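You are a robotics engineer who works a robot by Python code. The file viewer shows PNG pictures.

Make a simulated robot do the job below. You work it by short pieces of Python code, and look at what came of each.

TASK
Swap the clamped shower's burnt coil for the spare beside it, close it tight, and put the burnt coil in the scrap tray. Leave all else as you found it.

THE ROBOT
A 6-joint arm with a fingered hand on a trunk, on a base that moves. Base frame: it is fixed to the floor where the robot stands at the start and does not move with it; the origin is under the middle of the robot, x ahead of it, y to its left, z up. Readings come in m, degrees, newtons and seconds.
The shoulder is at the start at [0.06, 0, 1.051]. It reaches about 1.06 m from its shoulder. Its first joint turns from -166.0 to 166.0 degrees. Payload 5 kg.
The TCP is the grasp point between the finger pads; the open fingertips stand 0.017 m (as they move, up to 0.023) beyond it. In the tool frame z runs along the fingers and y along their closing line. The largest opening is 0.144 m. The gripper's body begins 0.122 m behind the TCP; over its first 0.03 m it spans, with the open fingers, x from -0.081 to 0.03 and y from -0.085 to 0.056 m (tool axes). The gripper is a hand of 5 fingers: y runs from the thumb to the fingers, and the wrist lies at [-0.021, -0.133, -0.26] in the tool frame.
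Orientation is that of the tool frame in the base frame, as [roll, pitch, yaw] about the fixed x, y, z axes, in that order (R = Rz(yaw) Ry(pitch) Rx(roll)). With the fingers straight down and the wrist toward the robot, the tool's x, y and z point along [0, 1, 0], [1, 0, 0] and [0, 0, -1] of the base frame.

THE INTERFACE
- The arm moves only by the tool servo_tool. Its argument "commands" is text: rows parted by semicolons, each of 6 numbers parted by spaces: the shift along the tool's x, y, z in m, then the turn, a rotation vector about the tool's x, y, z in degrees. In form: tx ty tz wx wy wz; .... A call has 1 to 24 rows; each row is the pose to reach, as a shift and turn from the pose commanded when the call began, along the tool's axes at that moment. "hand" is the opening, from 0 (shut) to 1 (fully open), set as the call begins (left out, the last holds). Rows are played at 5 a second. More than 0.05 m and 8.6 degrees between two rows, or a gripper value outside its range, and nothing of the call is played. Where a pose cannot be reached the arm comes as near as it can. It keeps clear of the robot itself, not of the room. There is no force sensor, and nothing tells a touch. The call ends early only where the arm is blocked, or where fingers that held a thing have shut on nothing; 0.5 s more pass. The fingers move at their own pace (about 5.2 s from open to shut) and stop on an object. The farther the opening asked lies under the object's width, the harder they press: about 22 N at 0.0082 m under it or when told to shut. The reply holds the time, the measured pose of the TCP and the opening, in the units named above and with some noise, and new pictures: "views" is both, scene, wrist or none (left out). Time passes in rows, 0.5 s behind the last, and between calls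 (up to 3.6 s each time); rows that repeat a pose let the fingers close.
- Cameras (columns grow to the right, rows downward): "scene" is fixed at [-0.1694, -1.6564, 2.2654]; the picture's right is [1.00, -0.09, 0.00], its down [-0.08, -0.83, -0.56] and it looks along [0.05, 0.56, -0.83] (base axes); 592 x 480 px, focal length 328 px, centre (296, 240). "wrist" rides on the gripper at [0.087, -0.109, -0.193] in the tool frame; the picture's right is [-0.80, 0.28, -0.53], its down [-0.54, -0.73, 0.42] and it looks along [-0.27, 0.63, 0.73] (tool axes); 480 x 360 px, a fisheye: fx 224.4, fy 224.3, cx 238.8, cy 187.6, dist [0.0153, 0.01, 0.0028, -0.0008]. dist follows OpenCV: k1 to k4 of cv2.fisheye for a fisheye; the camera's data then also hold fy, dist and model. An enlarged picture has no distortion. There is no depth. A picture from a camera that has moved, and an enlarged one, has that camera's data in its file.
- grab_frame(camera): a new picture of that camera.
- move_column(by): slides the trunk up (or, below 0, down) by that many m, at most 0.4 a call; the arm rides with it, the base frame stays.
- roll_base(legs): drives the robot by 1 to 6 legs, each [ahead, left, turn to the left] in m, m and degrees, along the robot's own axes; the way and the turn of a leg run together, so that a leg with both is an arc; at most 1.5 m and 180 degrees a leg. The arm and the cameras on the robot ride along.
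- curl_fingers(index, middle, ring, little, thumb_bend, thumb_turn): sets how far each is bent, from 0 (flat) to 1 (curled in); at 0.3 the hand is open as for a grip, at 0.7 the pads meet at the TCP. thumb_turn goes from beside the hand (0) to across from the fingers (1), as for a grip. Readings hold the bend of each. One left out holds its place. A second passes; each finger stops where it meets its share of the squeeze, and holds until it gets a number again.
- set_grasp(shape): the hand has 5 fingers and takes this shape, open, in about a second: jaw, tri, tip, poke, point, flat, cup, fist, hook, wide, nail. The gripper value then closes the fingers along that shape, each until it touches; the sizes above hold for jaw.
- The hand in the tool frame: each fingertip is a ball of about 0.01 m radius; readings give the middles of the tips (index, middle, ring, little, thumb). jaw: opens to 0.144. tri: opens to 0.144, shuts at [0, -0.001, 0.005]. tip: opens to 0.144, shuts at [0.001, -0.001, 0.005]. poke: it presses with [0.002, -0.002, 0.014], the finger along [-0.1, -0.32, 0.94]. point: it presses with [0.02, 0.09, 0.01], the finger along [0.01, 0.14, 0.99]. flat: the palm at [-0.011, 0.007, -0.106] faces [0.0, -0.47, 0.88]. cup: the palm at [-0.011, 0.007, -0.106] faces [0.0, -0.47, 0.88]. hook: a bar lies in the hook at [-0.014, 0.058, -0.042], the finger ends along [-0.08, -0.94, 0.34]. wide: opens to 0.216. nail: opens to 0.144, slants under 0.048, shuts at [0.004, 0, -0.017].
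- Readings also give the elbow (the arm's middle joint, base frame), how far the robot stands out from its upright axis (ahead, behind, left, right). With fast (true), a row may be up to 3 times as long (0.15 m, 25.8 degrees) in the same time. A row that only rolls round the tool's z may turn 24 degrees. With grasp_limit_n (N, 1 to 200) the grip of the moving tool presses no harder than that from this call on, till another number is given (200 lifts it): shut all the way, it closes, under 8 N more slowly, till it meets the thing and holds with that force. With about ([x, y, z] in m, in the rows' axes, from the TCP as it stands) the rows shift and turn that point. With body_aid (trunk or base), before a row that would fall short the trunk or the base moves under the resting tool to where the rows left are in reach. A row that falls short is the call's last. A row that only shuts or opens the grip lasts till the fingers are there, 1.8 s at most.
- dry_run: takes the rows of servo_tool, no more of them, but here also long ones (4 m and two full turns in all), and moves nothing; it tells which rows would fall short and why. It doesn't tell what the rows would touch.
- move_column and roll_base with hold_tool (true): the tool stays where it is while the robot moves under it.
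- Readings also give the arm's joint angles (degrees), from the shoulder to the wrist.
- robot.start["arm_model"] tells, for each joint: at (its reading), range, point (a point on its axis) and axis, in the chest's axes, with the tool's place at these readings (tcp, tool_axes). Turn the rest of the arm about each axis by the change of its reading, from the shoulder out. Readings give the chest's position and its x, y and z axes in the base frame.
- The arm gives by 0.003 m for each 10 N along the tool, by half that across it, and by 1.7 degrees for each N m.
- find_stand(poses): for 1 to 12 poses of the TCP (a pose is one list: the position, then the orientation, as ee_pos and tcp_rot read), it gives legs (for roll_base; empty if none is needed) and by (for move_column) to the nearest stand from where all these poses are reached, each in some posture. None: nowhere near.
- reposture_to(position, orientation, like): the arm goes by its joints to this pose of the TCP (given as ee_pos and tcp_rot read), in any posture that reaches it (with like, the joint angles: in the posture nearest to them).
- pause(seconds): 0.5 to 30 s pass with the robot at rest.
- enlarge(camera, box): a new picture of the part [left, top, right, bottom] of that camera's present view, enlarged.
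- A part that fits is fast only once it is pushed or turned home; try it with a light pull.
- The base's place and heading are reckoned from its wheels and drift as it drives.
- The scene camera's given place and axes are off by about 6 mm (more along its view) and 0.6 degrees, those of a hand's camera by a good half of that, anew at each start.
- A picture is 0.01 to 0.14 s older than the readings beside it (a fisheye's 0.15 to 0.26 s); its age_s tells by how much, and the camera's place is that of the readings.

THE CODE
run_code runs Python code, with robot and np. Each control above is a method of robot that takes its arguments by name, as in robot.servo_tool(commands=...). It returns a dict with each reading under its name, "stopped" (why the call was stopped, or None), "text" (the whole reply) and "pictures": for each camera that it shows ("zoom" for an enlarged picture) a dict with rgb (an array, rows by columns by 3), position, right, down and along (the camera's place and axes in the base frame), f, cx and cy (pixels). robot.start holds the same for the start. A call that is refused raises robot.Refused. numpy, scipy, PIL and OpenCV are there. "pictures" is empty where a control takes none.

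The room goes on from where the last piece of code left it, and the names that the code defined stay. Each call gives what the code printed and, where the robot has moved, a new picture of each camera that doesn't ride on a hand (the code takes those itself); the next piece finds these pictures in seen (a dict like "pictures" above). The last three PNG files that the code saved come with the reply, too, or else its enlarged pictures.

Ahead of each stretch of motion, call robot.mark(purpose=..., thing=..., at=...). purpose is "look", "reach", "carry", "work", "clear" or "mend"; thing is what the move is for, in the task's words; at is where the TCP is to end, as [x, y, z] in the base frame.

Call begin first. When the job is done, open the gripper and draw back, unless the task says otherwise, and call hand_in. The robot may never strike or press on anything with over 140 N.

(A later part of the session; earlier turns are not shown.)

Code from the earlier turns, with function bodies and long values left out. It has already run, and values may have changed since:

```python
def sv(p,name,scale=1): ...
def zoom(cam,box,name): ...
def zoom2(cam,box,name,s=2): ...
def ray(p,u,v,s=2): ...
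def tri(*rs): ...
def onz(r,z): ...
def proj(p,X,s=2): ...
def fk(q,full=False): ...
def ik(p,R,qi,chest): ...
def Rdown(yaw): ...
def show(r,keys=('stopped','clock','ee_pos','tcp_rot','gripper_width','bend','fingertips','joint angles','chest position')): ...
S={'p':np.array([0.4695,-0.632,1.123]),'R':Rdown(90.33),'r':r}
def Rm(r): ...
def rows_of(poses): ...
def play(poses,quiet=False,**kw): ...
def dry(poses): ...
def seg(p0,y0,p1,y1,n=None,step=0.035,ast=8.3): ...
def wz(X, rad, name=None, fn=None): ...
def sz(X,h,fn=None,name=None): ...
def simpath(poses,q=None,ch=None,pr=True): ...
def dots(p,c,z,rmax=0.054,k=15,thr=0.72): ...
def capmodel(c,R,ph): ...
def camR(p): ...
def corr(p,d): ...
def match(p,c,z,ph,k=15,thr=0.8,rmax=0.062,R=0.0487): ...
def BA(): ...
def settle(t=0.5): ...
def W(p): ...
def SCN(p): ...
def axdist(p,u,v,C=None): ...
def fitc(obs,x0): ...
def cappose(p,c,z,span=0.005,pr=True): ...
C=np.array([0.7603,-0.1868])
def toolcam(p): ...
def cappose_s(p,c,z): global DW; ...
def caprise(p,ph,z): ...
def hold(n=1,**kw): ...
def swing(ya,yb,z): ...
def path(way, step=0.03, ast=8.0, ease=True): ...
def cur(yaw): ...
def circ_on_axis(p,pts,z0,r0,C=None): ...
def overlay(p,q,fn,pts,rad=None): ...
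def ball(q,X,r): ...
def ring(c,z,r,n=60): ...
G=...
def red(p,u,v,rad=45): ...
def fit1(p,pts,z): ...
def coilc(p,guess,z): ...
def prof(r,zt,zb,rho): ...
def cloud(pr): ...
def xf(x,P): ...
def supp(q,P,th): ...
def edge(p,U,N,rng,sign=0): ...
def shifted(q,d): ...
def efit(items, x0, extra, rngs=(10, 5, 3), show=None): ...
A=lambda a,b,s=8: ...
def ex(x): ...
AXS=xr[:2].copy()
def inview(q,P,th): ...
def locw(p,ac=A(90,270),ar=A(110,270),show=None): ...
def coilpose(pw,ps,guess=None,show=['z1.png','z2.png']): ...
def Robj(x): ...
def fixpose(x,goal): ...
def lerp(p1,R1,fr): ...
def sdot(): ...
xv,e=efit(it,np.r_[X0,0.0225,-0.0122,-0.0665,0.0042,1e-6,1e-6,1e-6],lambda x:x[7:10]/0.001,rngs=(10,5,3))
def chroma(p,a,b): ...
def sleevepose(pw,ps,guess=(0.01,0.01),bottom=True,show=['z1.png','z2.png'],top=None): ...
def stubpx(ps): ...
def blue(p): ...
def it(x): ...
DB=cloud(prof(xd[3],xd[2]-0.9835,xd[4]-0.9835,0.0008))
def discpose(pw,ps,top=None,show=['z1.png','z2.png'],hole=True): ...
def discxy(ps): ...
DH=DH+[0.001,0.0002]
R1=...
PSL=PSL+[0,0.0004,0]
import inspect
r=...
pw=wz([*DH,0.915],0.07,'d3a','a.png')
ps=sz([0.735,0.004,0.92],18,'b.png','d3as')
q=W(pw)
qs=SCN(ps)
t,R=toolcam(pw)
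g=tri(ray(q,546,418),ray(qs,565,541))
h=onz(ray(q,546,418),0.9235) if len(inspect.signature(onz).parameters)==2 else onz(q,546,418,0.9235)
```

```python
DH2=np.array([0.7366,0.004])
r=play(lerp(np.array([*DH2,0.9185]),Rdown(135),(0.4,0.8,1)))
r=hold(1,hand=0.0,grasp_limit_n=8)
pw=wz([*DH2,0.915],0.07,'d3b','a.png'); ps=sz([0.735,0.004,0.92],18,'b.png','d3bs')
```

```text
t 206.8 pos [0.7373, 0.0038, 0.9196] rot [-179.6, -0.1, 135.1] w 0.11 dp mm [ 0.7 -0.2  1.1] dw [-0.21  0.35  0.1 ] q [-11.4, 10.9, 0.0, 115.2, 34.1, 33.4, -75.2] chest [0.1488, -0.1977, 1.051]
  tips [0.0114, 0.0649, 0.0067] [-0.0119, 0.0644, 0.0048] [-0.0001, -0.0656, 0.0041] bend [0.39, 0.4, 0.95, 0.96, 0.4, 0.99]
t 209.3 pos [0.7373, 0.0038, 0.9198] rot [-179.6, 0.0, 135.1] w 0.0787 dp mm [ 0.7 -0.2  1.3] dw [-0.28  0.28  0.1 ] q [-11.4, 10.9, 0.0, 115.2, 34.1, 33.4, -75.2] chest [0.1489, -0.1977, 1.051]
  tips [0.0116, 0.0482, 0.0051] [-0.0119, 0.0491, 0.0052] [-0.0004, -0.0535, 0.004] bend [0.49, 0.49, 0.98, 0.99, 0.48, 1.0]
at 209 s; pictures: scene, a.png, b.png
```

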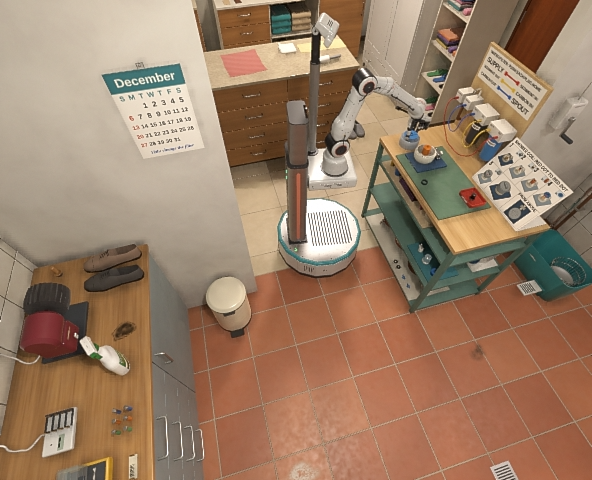

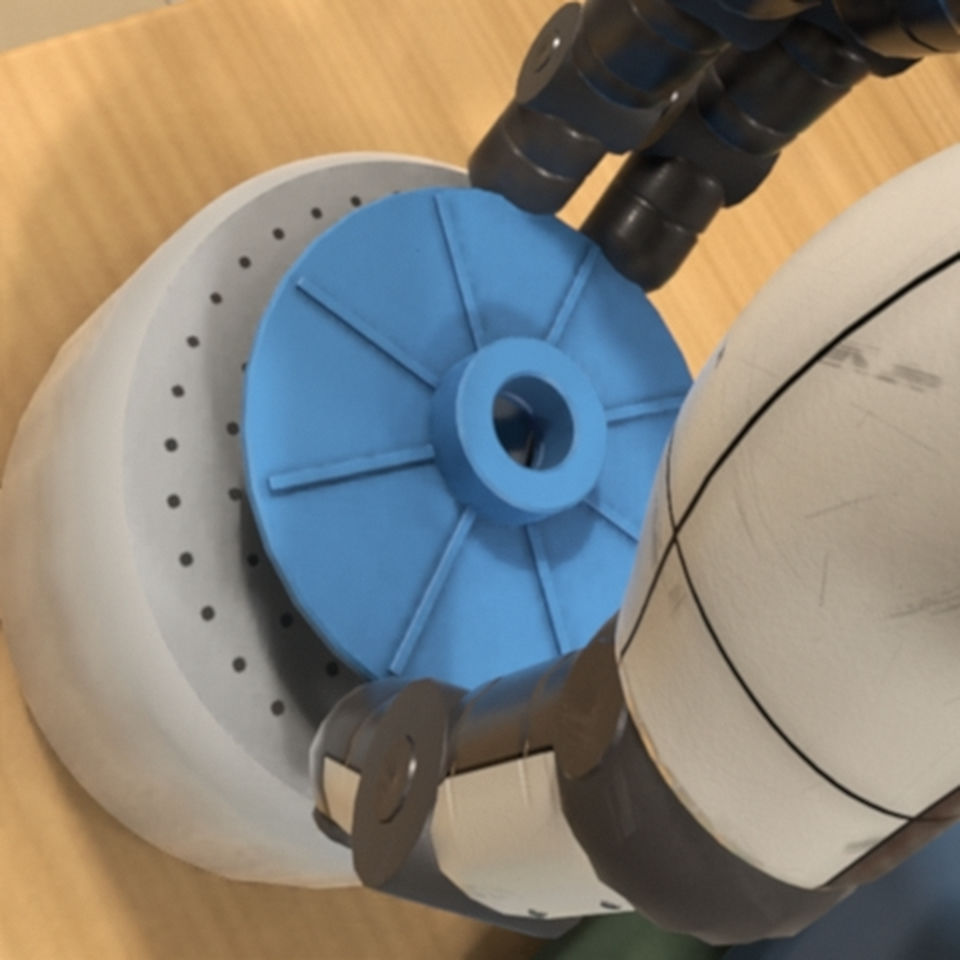

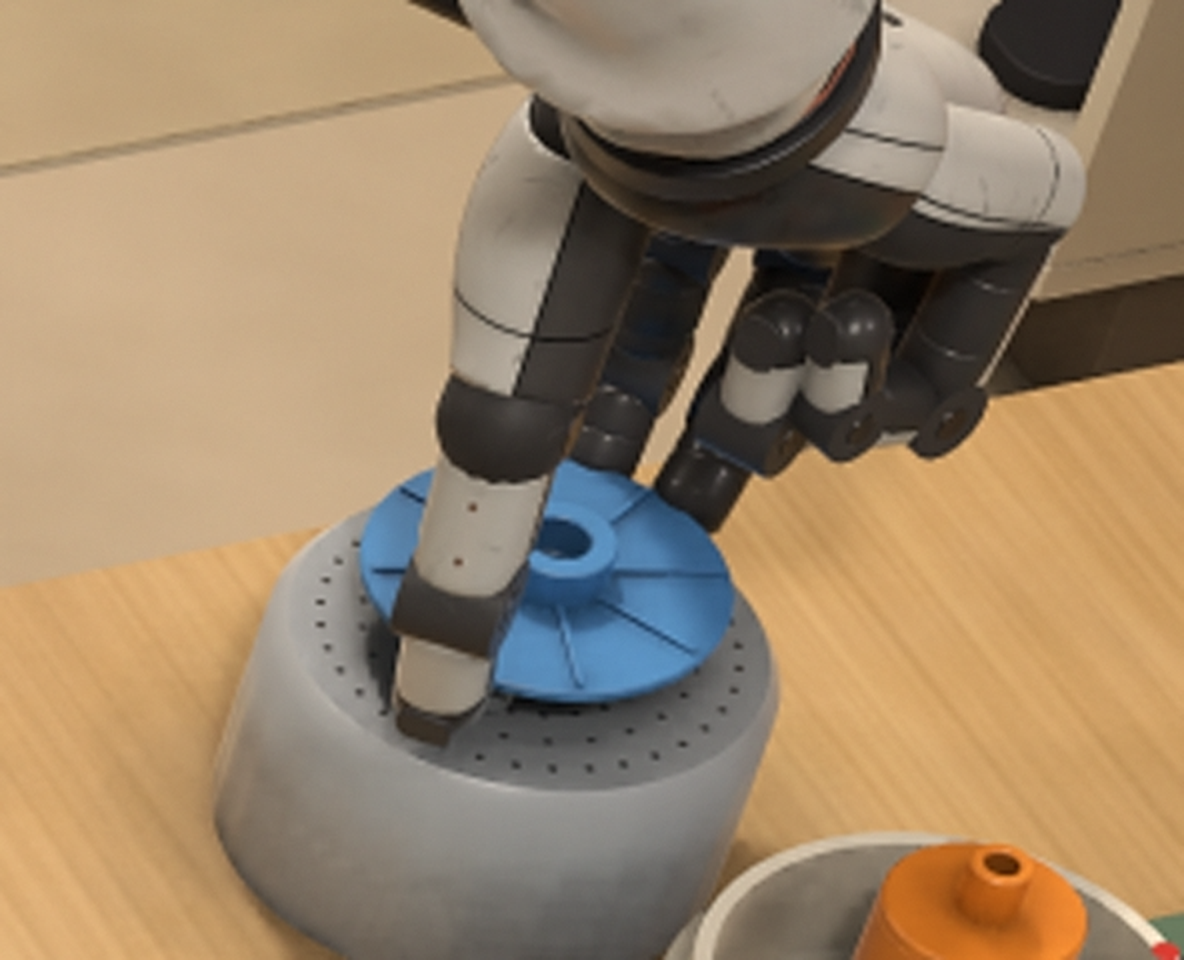

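```python
q=W(pw);qs=SCN(ps);t,R=toolcam(pw)
g=tri(ray(q,533,421),ray(qs,561,540));print(g,R.T@(g[0]-t));S['hubloc']=R.T@(g[0]-t)
robot.mark(purpose='carry',thing='blue disc of the shower',at=[*G,0.98])
r=play(path([cur(135),[*DH2,0.965,135],[0.748,-0.08,1.02,120],[0.758,-0.17,1.02,107],[*G,1.005,105],[*G,0.996,105]],step=0.025))
settle()
pw=wz([*C,0.975],0.065,'d3c','a.png'); ps=sz([0.745,-0.2,0.99],18,'b.png','d3cs')
```

```text
(array([0.7353, 0.0041, 0.9243]), [0.0003, 0.0003]) [ 0.0006 -0.0004 -0.0046]
t 212.3 pos [0.7614, -0.1874, 0.996] rot [-179.8, -0.2, 104.8] w 0.0783 dp mm [ 1.1 -0.6  0. ] dw [ 0.14  0.24 -0.2 ] q [6.5, 1.3, 0.0, 115.0, 15.8, 36.0, -48.0] chest [0.1487, -0.1981, 1.051]
  tips [0.0116, 0.0482, 0.0051] [-0.0126, 0.0473, 0.0051] [-0.0004, -0.0535, 0.004] bend [0.49, 0.49, 1.0, 1.0, 0.48, 1.0]
settled [0.7613, -0.1873, 0.996] [-179.8, -0.1, 104.8] w 0.0783 dp [ 1.  -0.5  0. ] dw [ 0.05  0.22 -0.2 ]
at 213 s; pictures: scene, a.png, b.png
```

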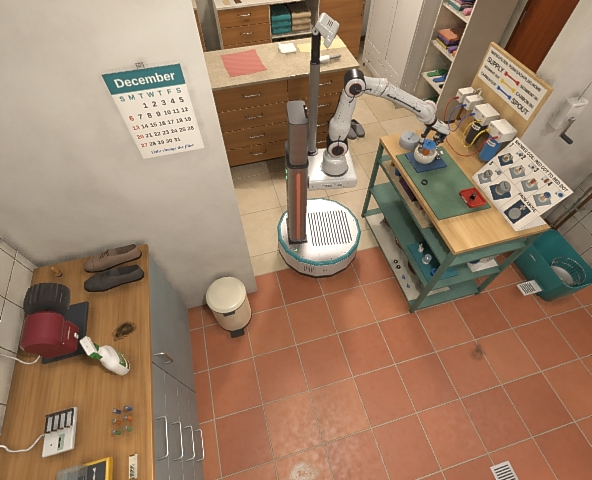

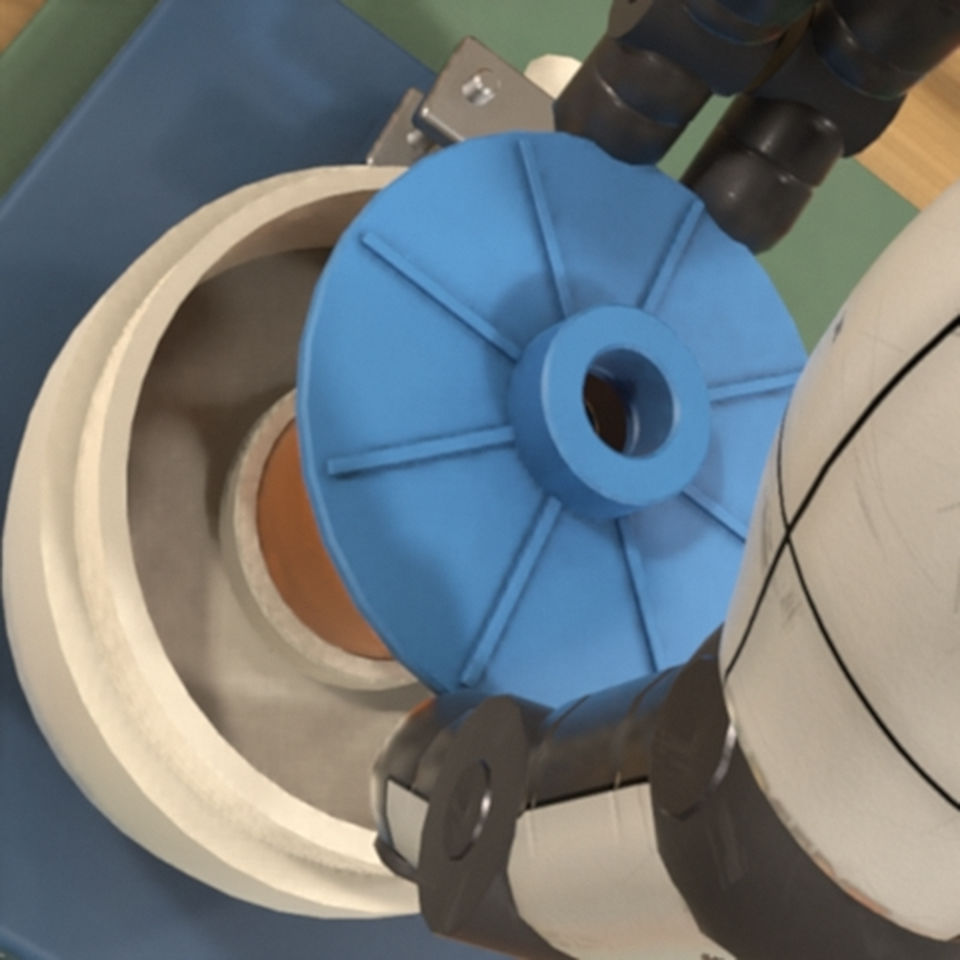

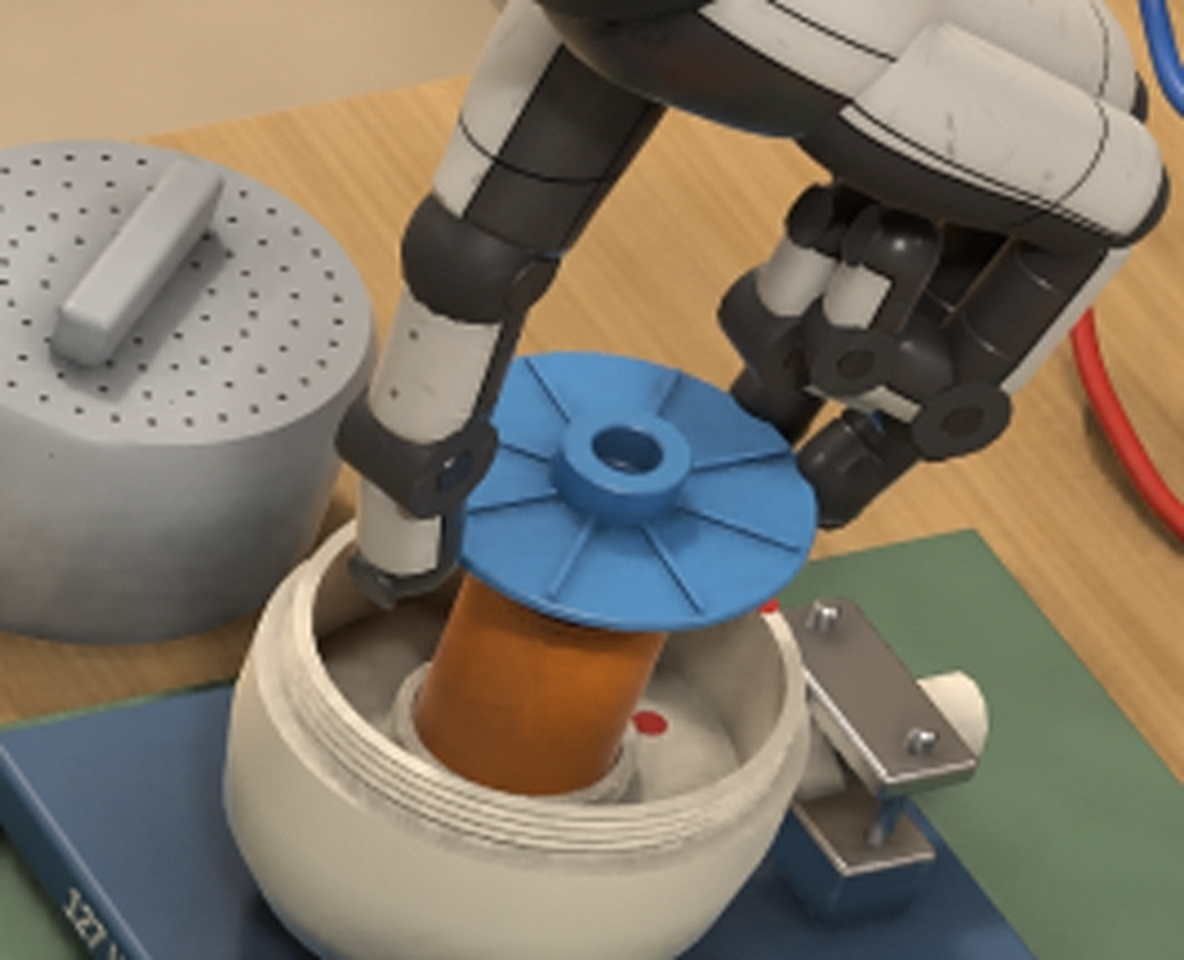

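```python
x=discpose(pw,ps,top=((628,401),(626,450)));print(x,S['hubloc'], xv)
```

```text
cam shift [-1.2  0.8 -1.6] 0.05 | top off mm [-0.9  -1.02 18.25] tilt [ 1.75 -0.47] bottom off [-0.81 -0.67] rhole 0.0075 res 0.53
[ 0.7582 -0.1885  1.0017  1.7521 -0.4651  0.    ] [ 0.0002 -0.0008 -0.0054] [ 0.8588 -0.3502  0.9195  0.0224 -0.0116 -0.0662  0.0039  0.0002  0.0002  0.0005]
at 213 s; pictures: z1.png, z2.png
```

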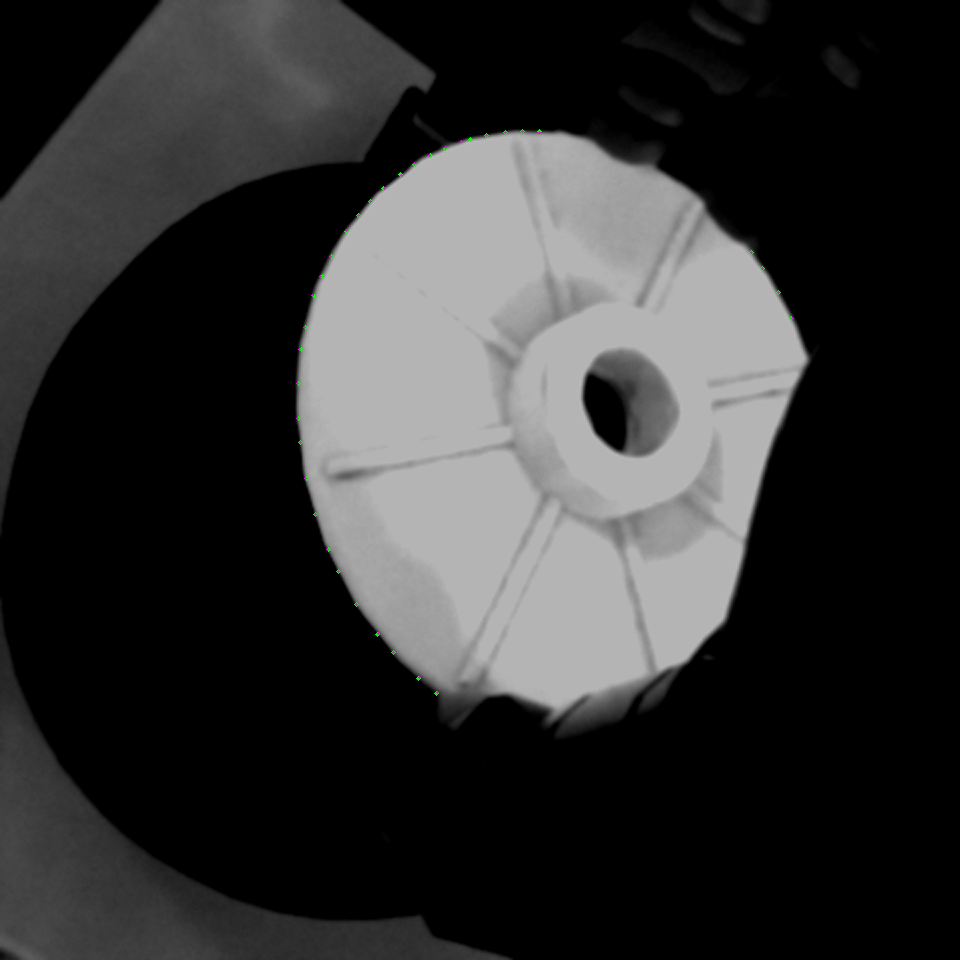

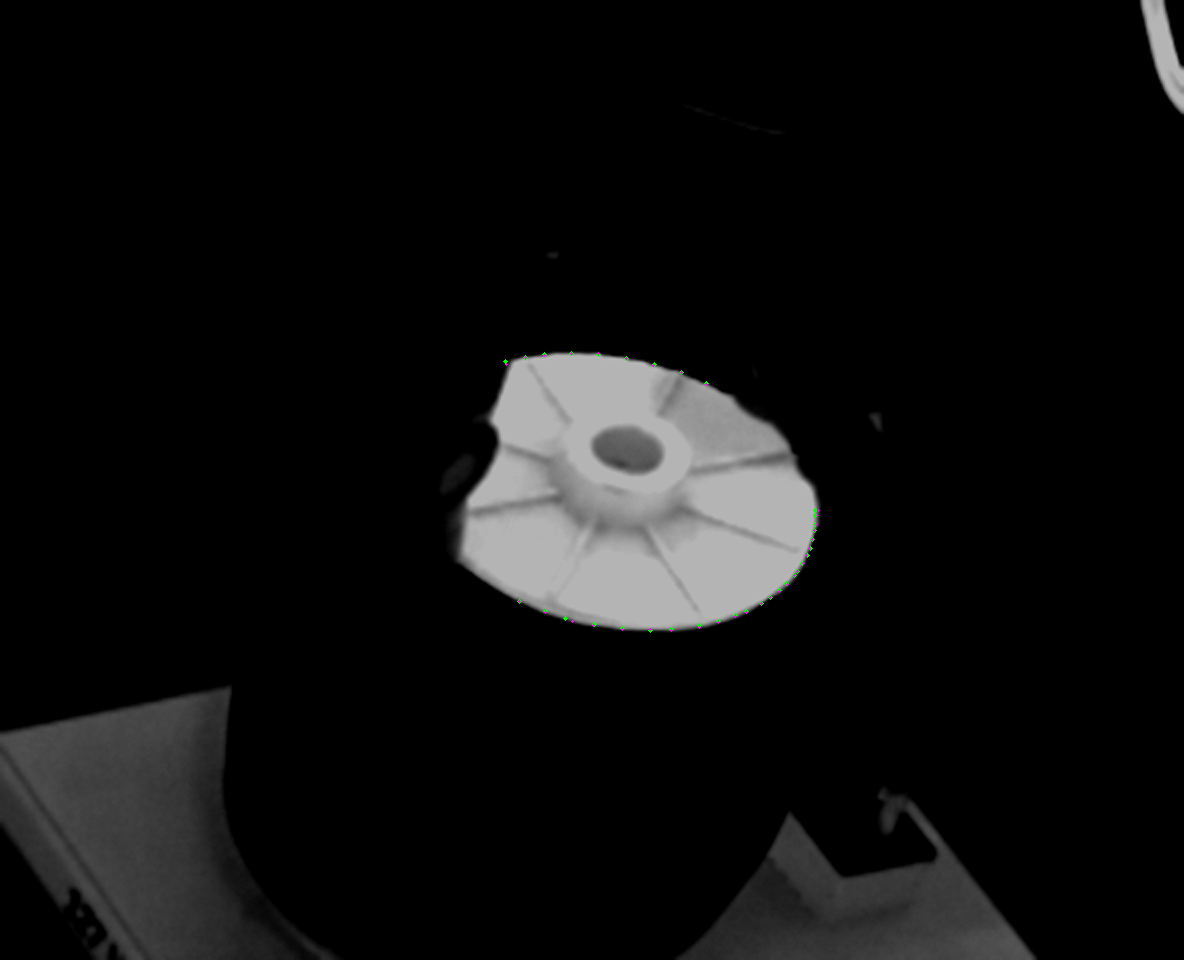

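```python
P1,RD=fixpose(x,[*AXS,0.9835+0.0125,0,0,0]);print(P1)
r=play(lerp(P1,RD,(0.6,1)))
pw=wz([*C,0.975],0.065,'d3d','a.png'); ps=sz([0.745,-0.2,0.99],18,'b.png','d3ds')
x=discpose(pw,ps,show=None);print(S['hubloc'])
```

```text
[ 0.7612 -0.186   0.9902]
t 213.5 pos [0.7618, -0.1873, 0.9902] rot [-179.1, 1.7, 105.0] w 0.0783 dp mm [ 0.6 -1.3  0. ] dw [-0.12 -0.04 -0.01] q [5.1, 1.6, 0.0, 115.1, 12.0, 34.7, -44.1] chest [0.1488, -0.198, 1.051]
  tips [0.0116, 0.0482, 0.0051] [-0.0126, 0.0473, 0.0051] [-0.0004, -0.0535, 0.004] bend [0.49, 0.49, 1.0, 1.0, 0.48, 1.0]
cam shift [-1.8 -0.3  2.9] 0.04 | top off mm [-0.1   0.05 13.86] tilt [ 1.04 -0.69] bottom off [0.04 0.26] rhole 0.0076 res 1.24
[-0.0005  0.0001 -0.003 ]
at 213 s; pictures: scene, a.png, b.png
```

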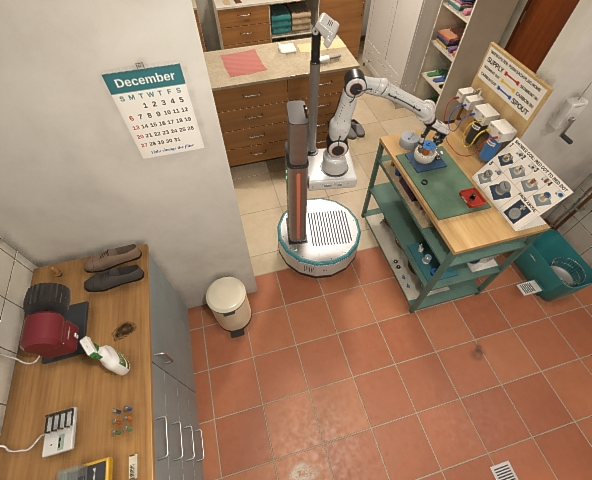

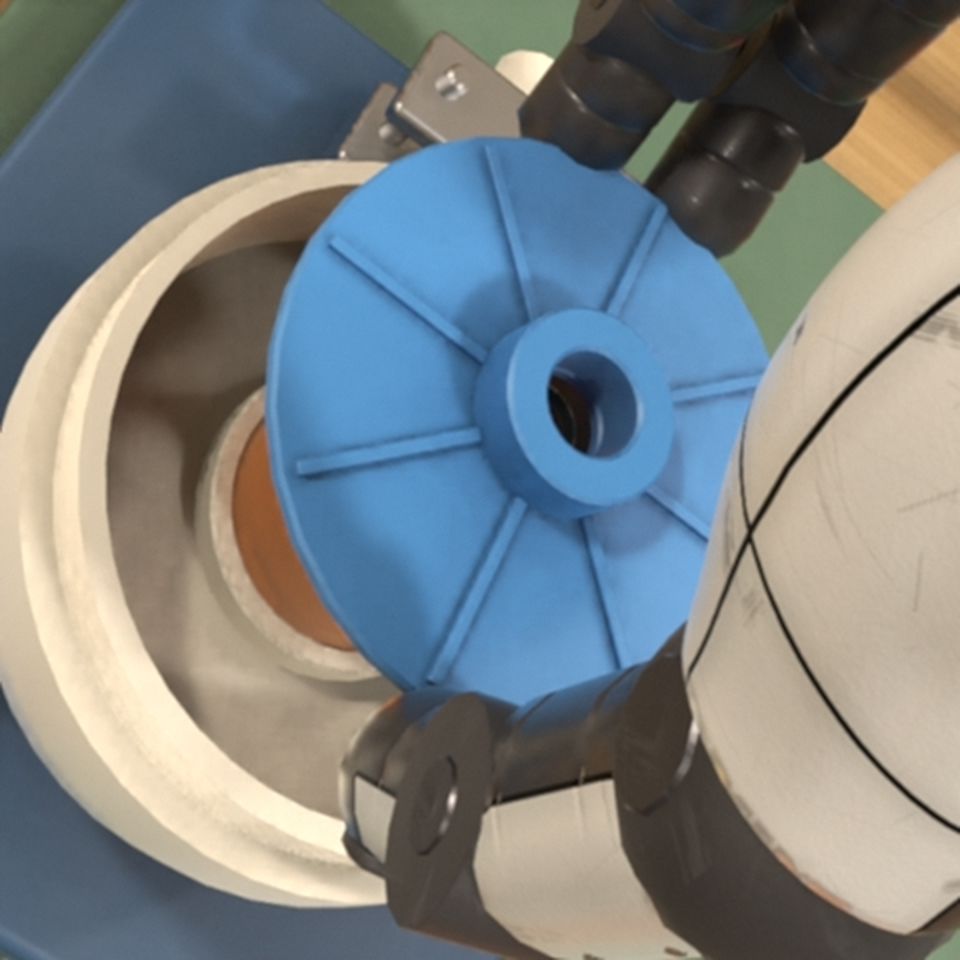

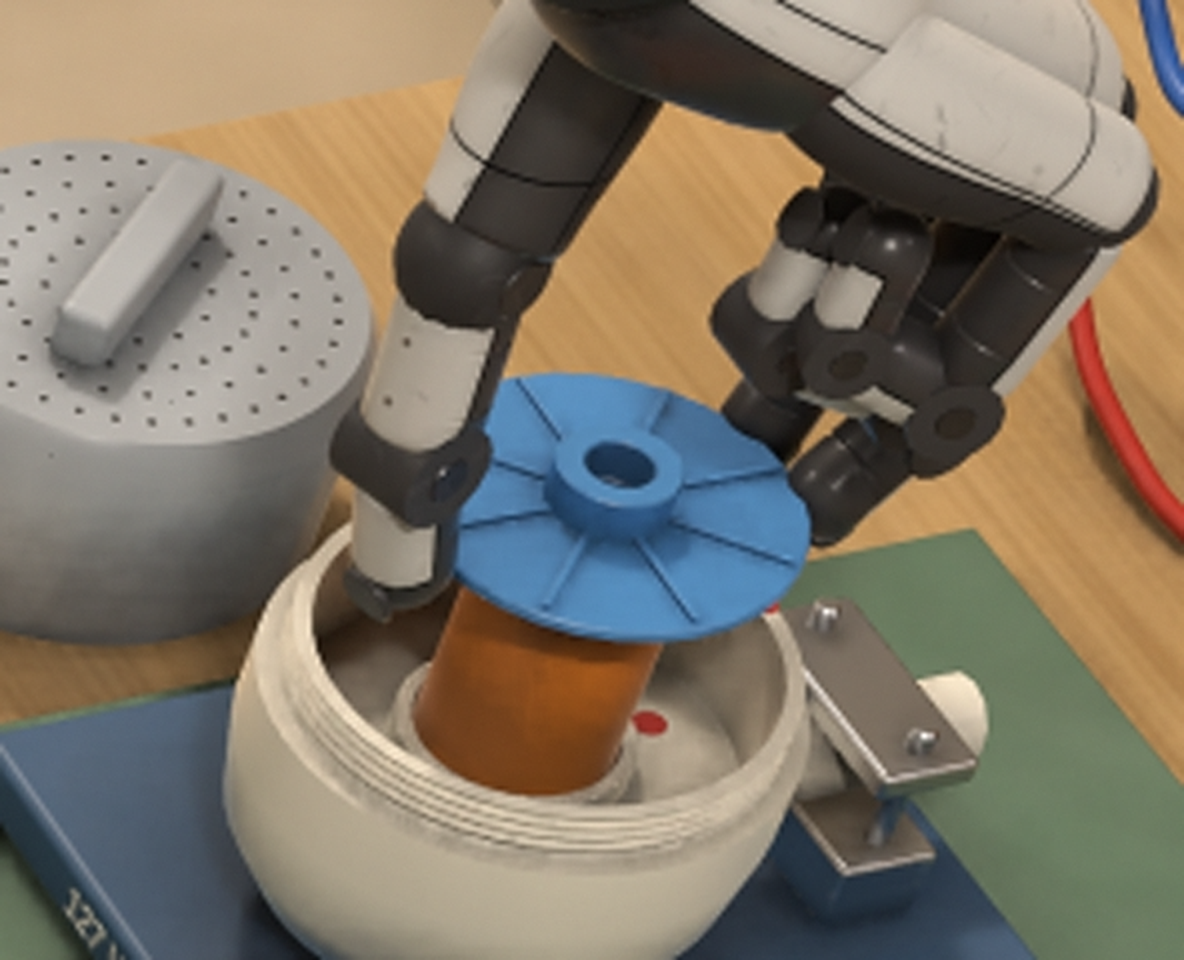

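```python
settle()
pw=wz([*C,0.975],0.065,'d3d','a.png'); ps=sz([0.745,-0.2,0.99],18,'b.png','d3ds')
S['hubloc']=np.array([0.0002,-0.0008,-0.0054])
x=discpose(pw,ps,show=None);print(S['hubloc'])
ph=wz([*AXS,0.99],0.028,'d3dh')
from PIL import Image
im=(255*(ph['rgb']/255.)**0.45).astype(np.uint8);Image.fromarray(im).resize((960,960),Image.BICUBIC).save('c.png')
```

```text
settled [0.7617, -0.1869, 0.9904] [-179.3, 1.7, 104.9] w 0.0783 dp [ 0.5 -0.9  0.2] dw [-0.07 -0.23 -0.11]
cam shift [-0.8 -0.3 -0.7] 0.12 | top off mm [-0.35  1.02 12.9 ] tilt [-0.11 -0.14] bottom off [-0.33  1.  ] rhole 0.0075 res 0.54
[ 0.0003 -0.0009 -0.0055]
at 214 s; pictures: scene, a.png, b.png, c.png
```

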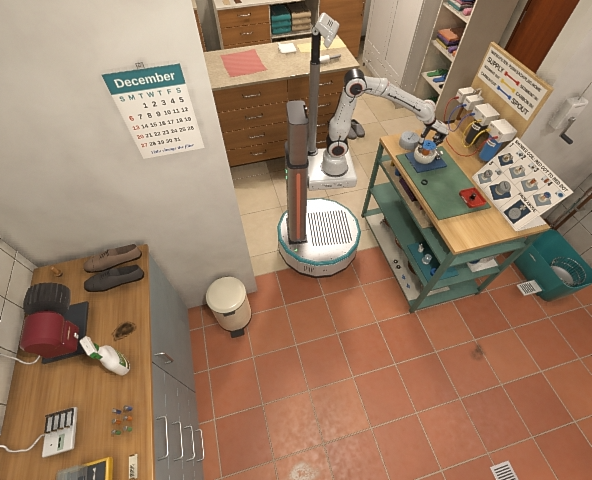

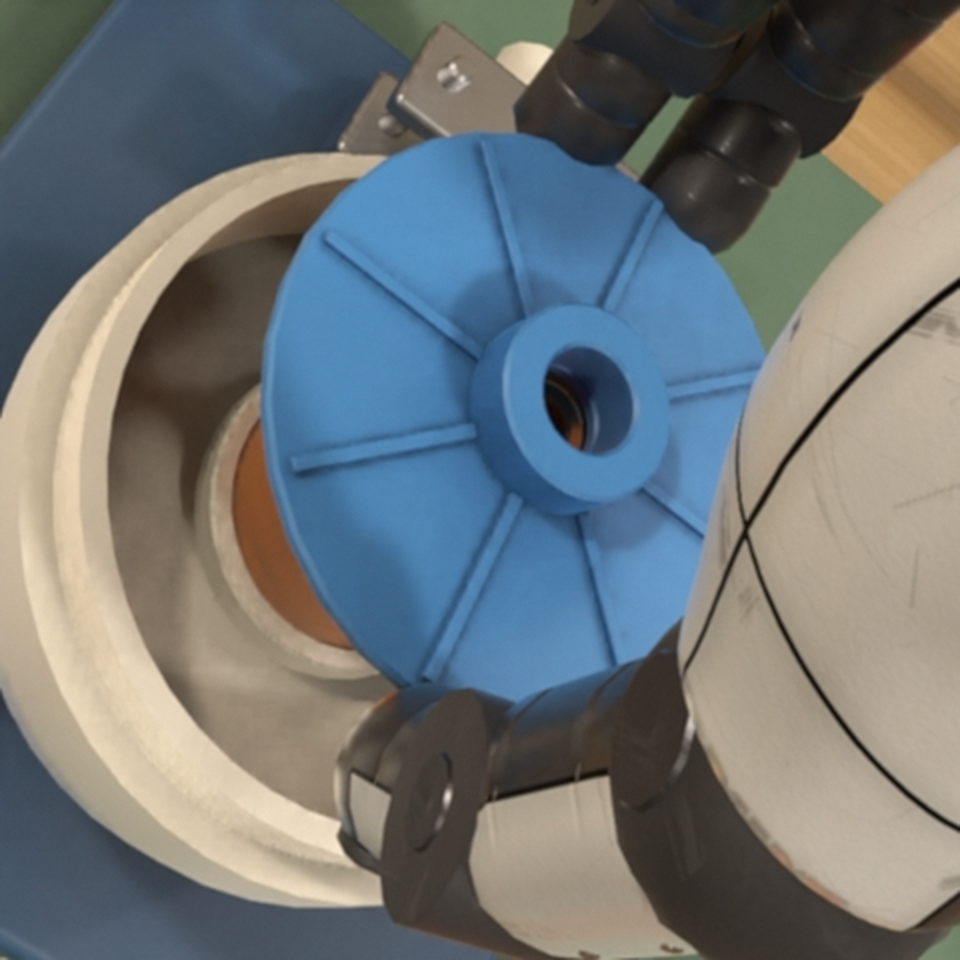

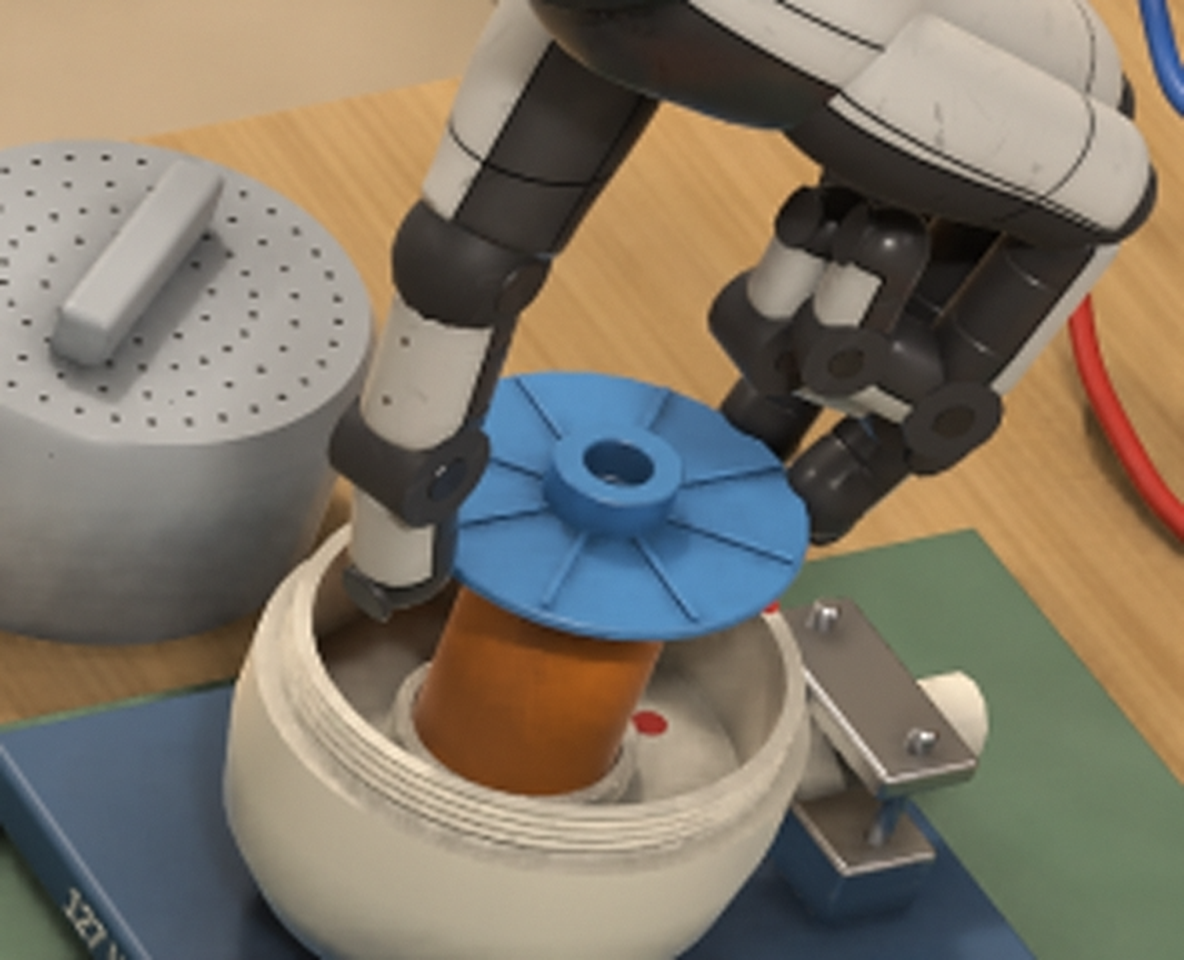

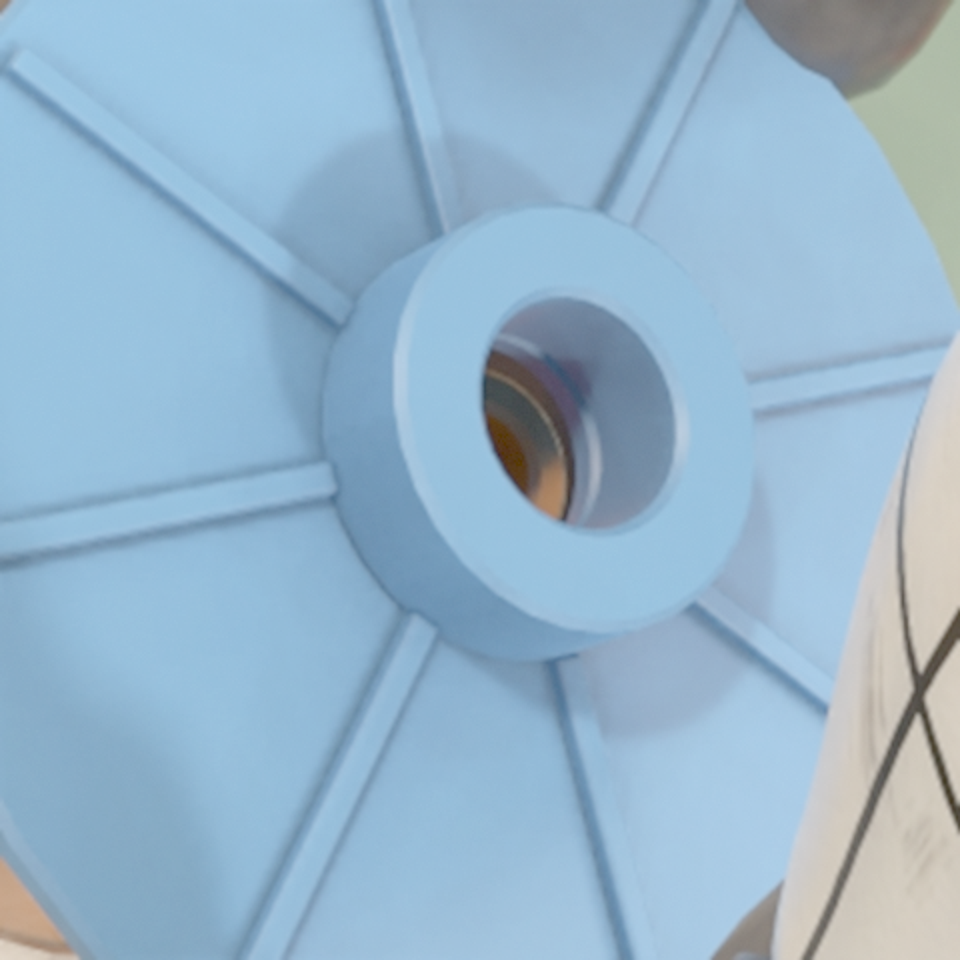

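```python
P2=S['p']+[0.0003,-0.001,0]
r=play([(P2,RD),(P2-[0,0,0.0008],RD),(P2-[0,0,0.0022],RD),(P2-[0,0,0.0036],RD),(P2-[0,0,0.0046],RD),(P2-[0,0,0.005],RD)])
settle()
pw=wz([*C,0.975],0.065,'d3e'); ps=sz([0.745,-0.2,0.99],18,'b.png','d3es')
x=discpose(pw,ps,show=None);print(S['hubloc'])
ph=wz([*AXS,0.985],0.028,'d3eh')
im=(255*(ph['rgb']/255.)**0.45).astype(np.uint8);Image.fromarray(im).resize((960,960),Image.BICUBIC).save('c.png')
```

```text
t 215.3 pos [0.7618, -0.189, 0.9854] rot [-179.3, 1.7, 104.9] w 0.0782 dp mm [ 0.3 -2.   0.2] dw [-0.07 -0.23 -0.11] q [5.2, 1.8, 0.0, 115.6, 12.8, 33.8, -44.6] chest [0.1487, -0.1981, 1.051]
  tips [0.0116, 0.0482, 0.0051] [-0.0126, 0.0473, 0.0051] [-0.0004, -0.0535, 0.004] bend [0.49, 0.49, 1.0, 1.0, 0.48, 1.0]
settled [0.7618, -0.189, 0.9854] [-179.3, 1.7, 104.9] w 0.0782 dp [ 0.3 -2.   0.2] dw [-0.07 -0.23 -0.11]
cam shift [-0.6 -0.6 -0.5] 0.06 | top off mm [-0.33  0.41  8.06] tilt [ 0.1  -0.12] bottom off [-0.31  0.43] rhole 0.0074 res 0.56
[ 0.0002 -0.0009 -0.0056]
at 216 s; pictures: scene, b.png, c.png
```

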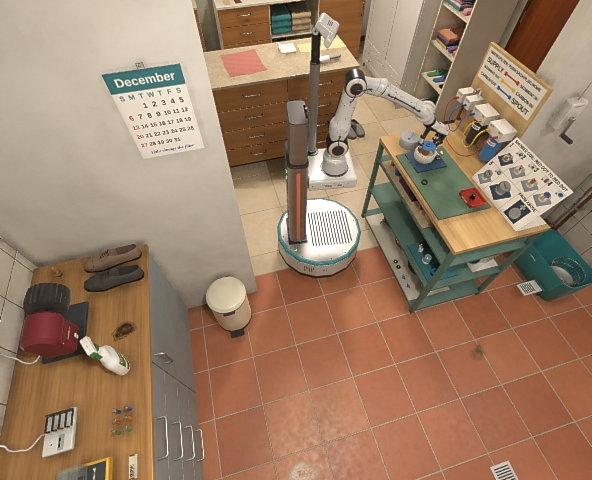

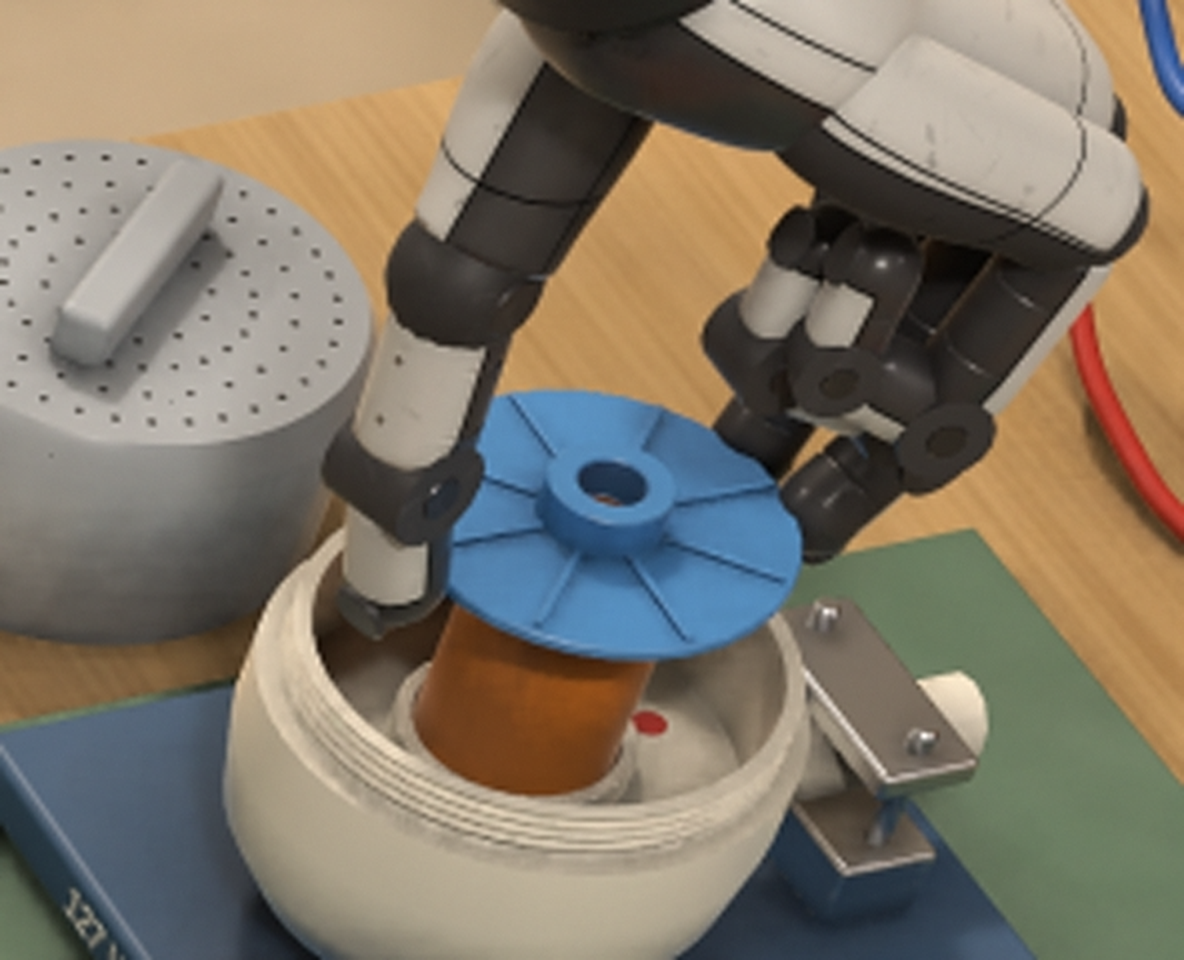

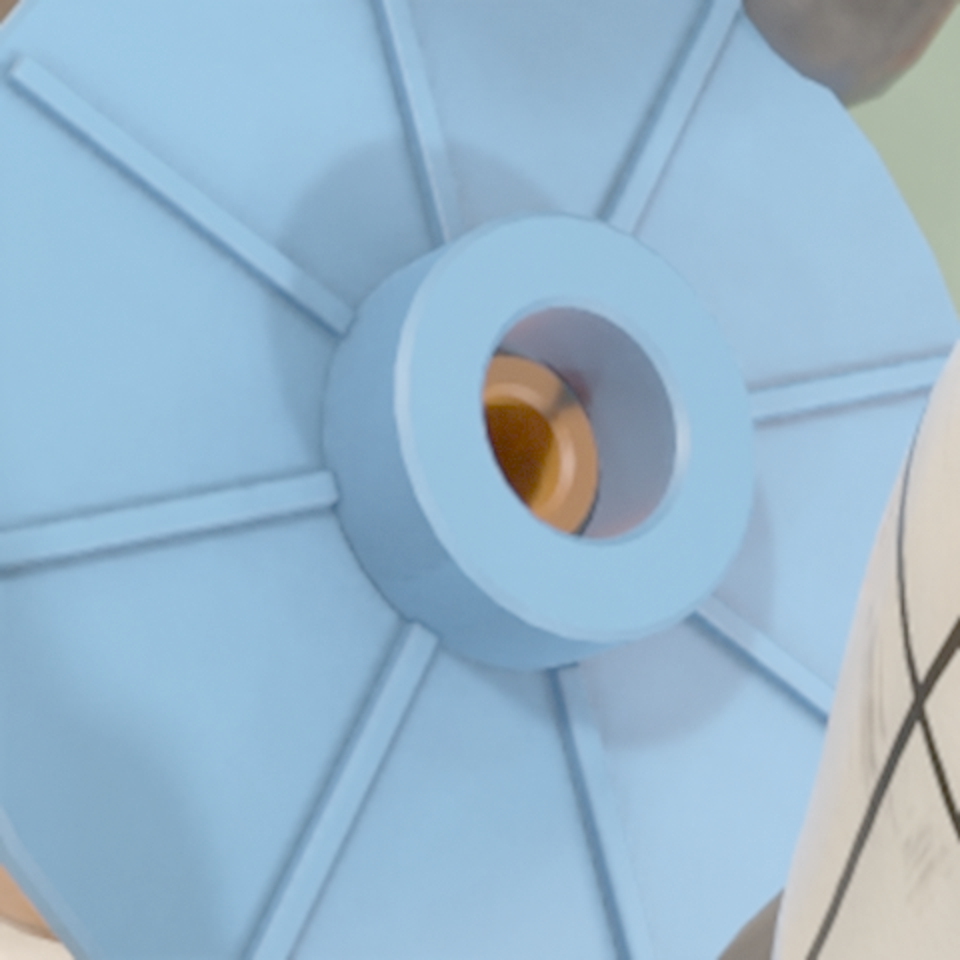

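```python
P3=S['p']+[0.0002,-0.0002,-0.005]
r=play(lerp(P3,RD,(0.25,0.55,0.85,1)))
settle()
pw=wz([*C,0.975],0.065,'d3f'); ps=sz([0.745,-0.2,0.99],18,'b.png','d3fs')
x=discpose(pw,ps,show=None);print(S['hubloc'])
ph=wz([*AXS,0.985],0.028,'d3fh')
im=(255*(ph['rgb']/255.)**0.6).astype(np.uint8);Image.fromarray(im).resize((960,960),Image.BICUBIC).save('c.png')
```

```text
t 216.9 pos [0.7614, -0.1893, 0.9796] rot [-179.3, 1.7, 104.8] w 0.0782 dp mm [-0.3 -2.1 -0.6] dw [-0.07 -0.23 -0.21] q [5.4, 2.3, 0.0, 116.0, 13.8, 33.1, -45.4] chest [0.1488, -0.1981, 1.051]
  tips [0.0116, 0.0482, 0.0051] [-0.0126, 0.0473, 0.0051] [-0.0004, -0.0535, 0.004] bend [0.49, 0.49, 1.0, 1.0, 0.48, 1.0]
settled [0.7612, -0.1889, 0.9798] [-179.3, 1.6, 105.0] w 0.0782 dp [-0.5 -1.7 -0.4] dw [ 0.03 -0.2  -0.01]
cam shift [-1.3  0.5 -0.4] 0.18 | top off mm [-0.   -0.6   2.16] tilt [-0.04 -0.28] bottom off [ 0.06 -0.61] rhole 0.0075 res 0.54
[ 0.0005 -0.0008 -0.0053]
at 217 s; pictures: scene, b.png, c.png
```

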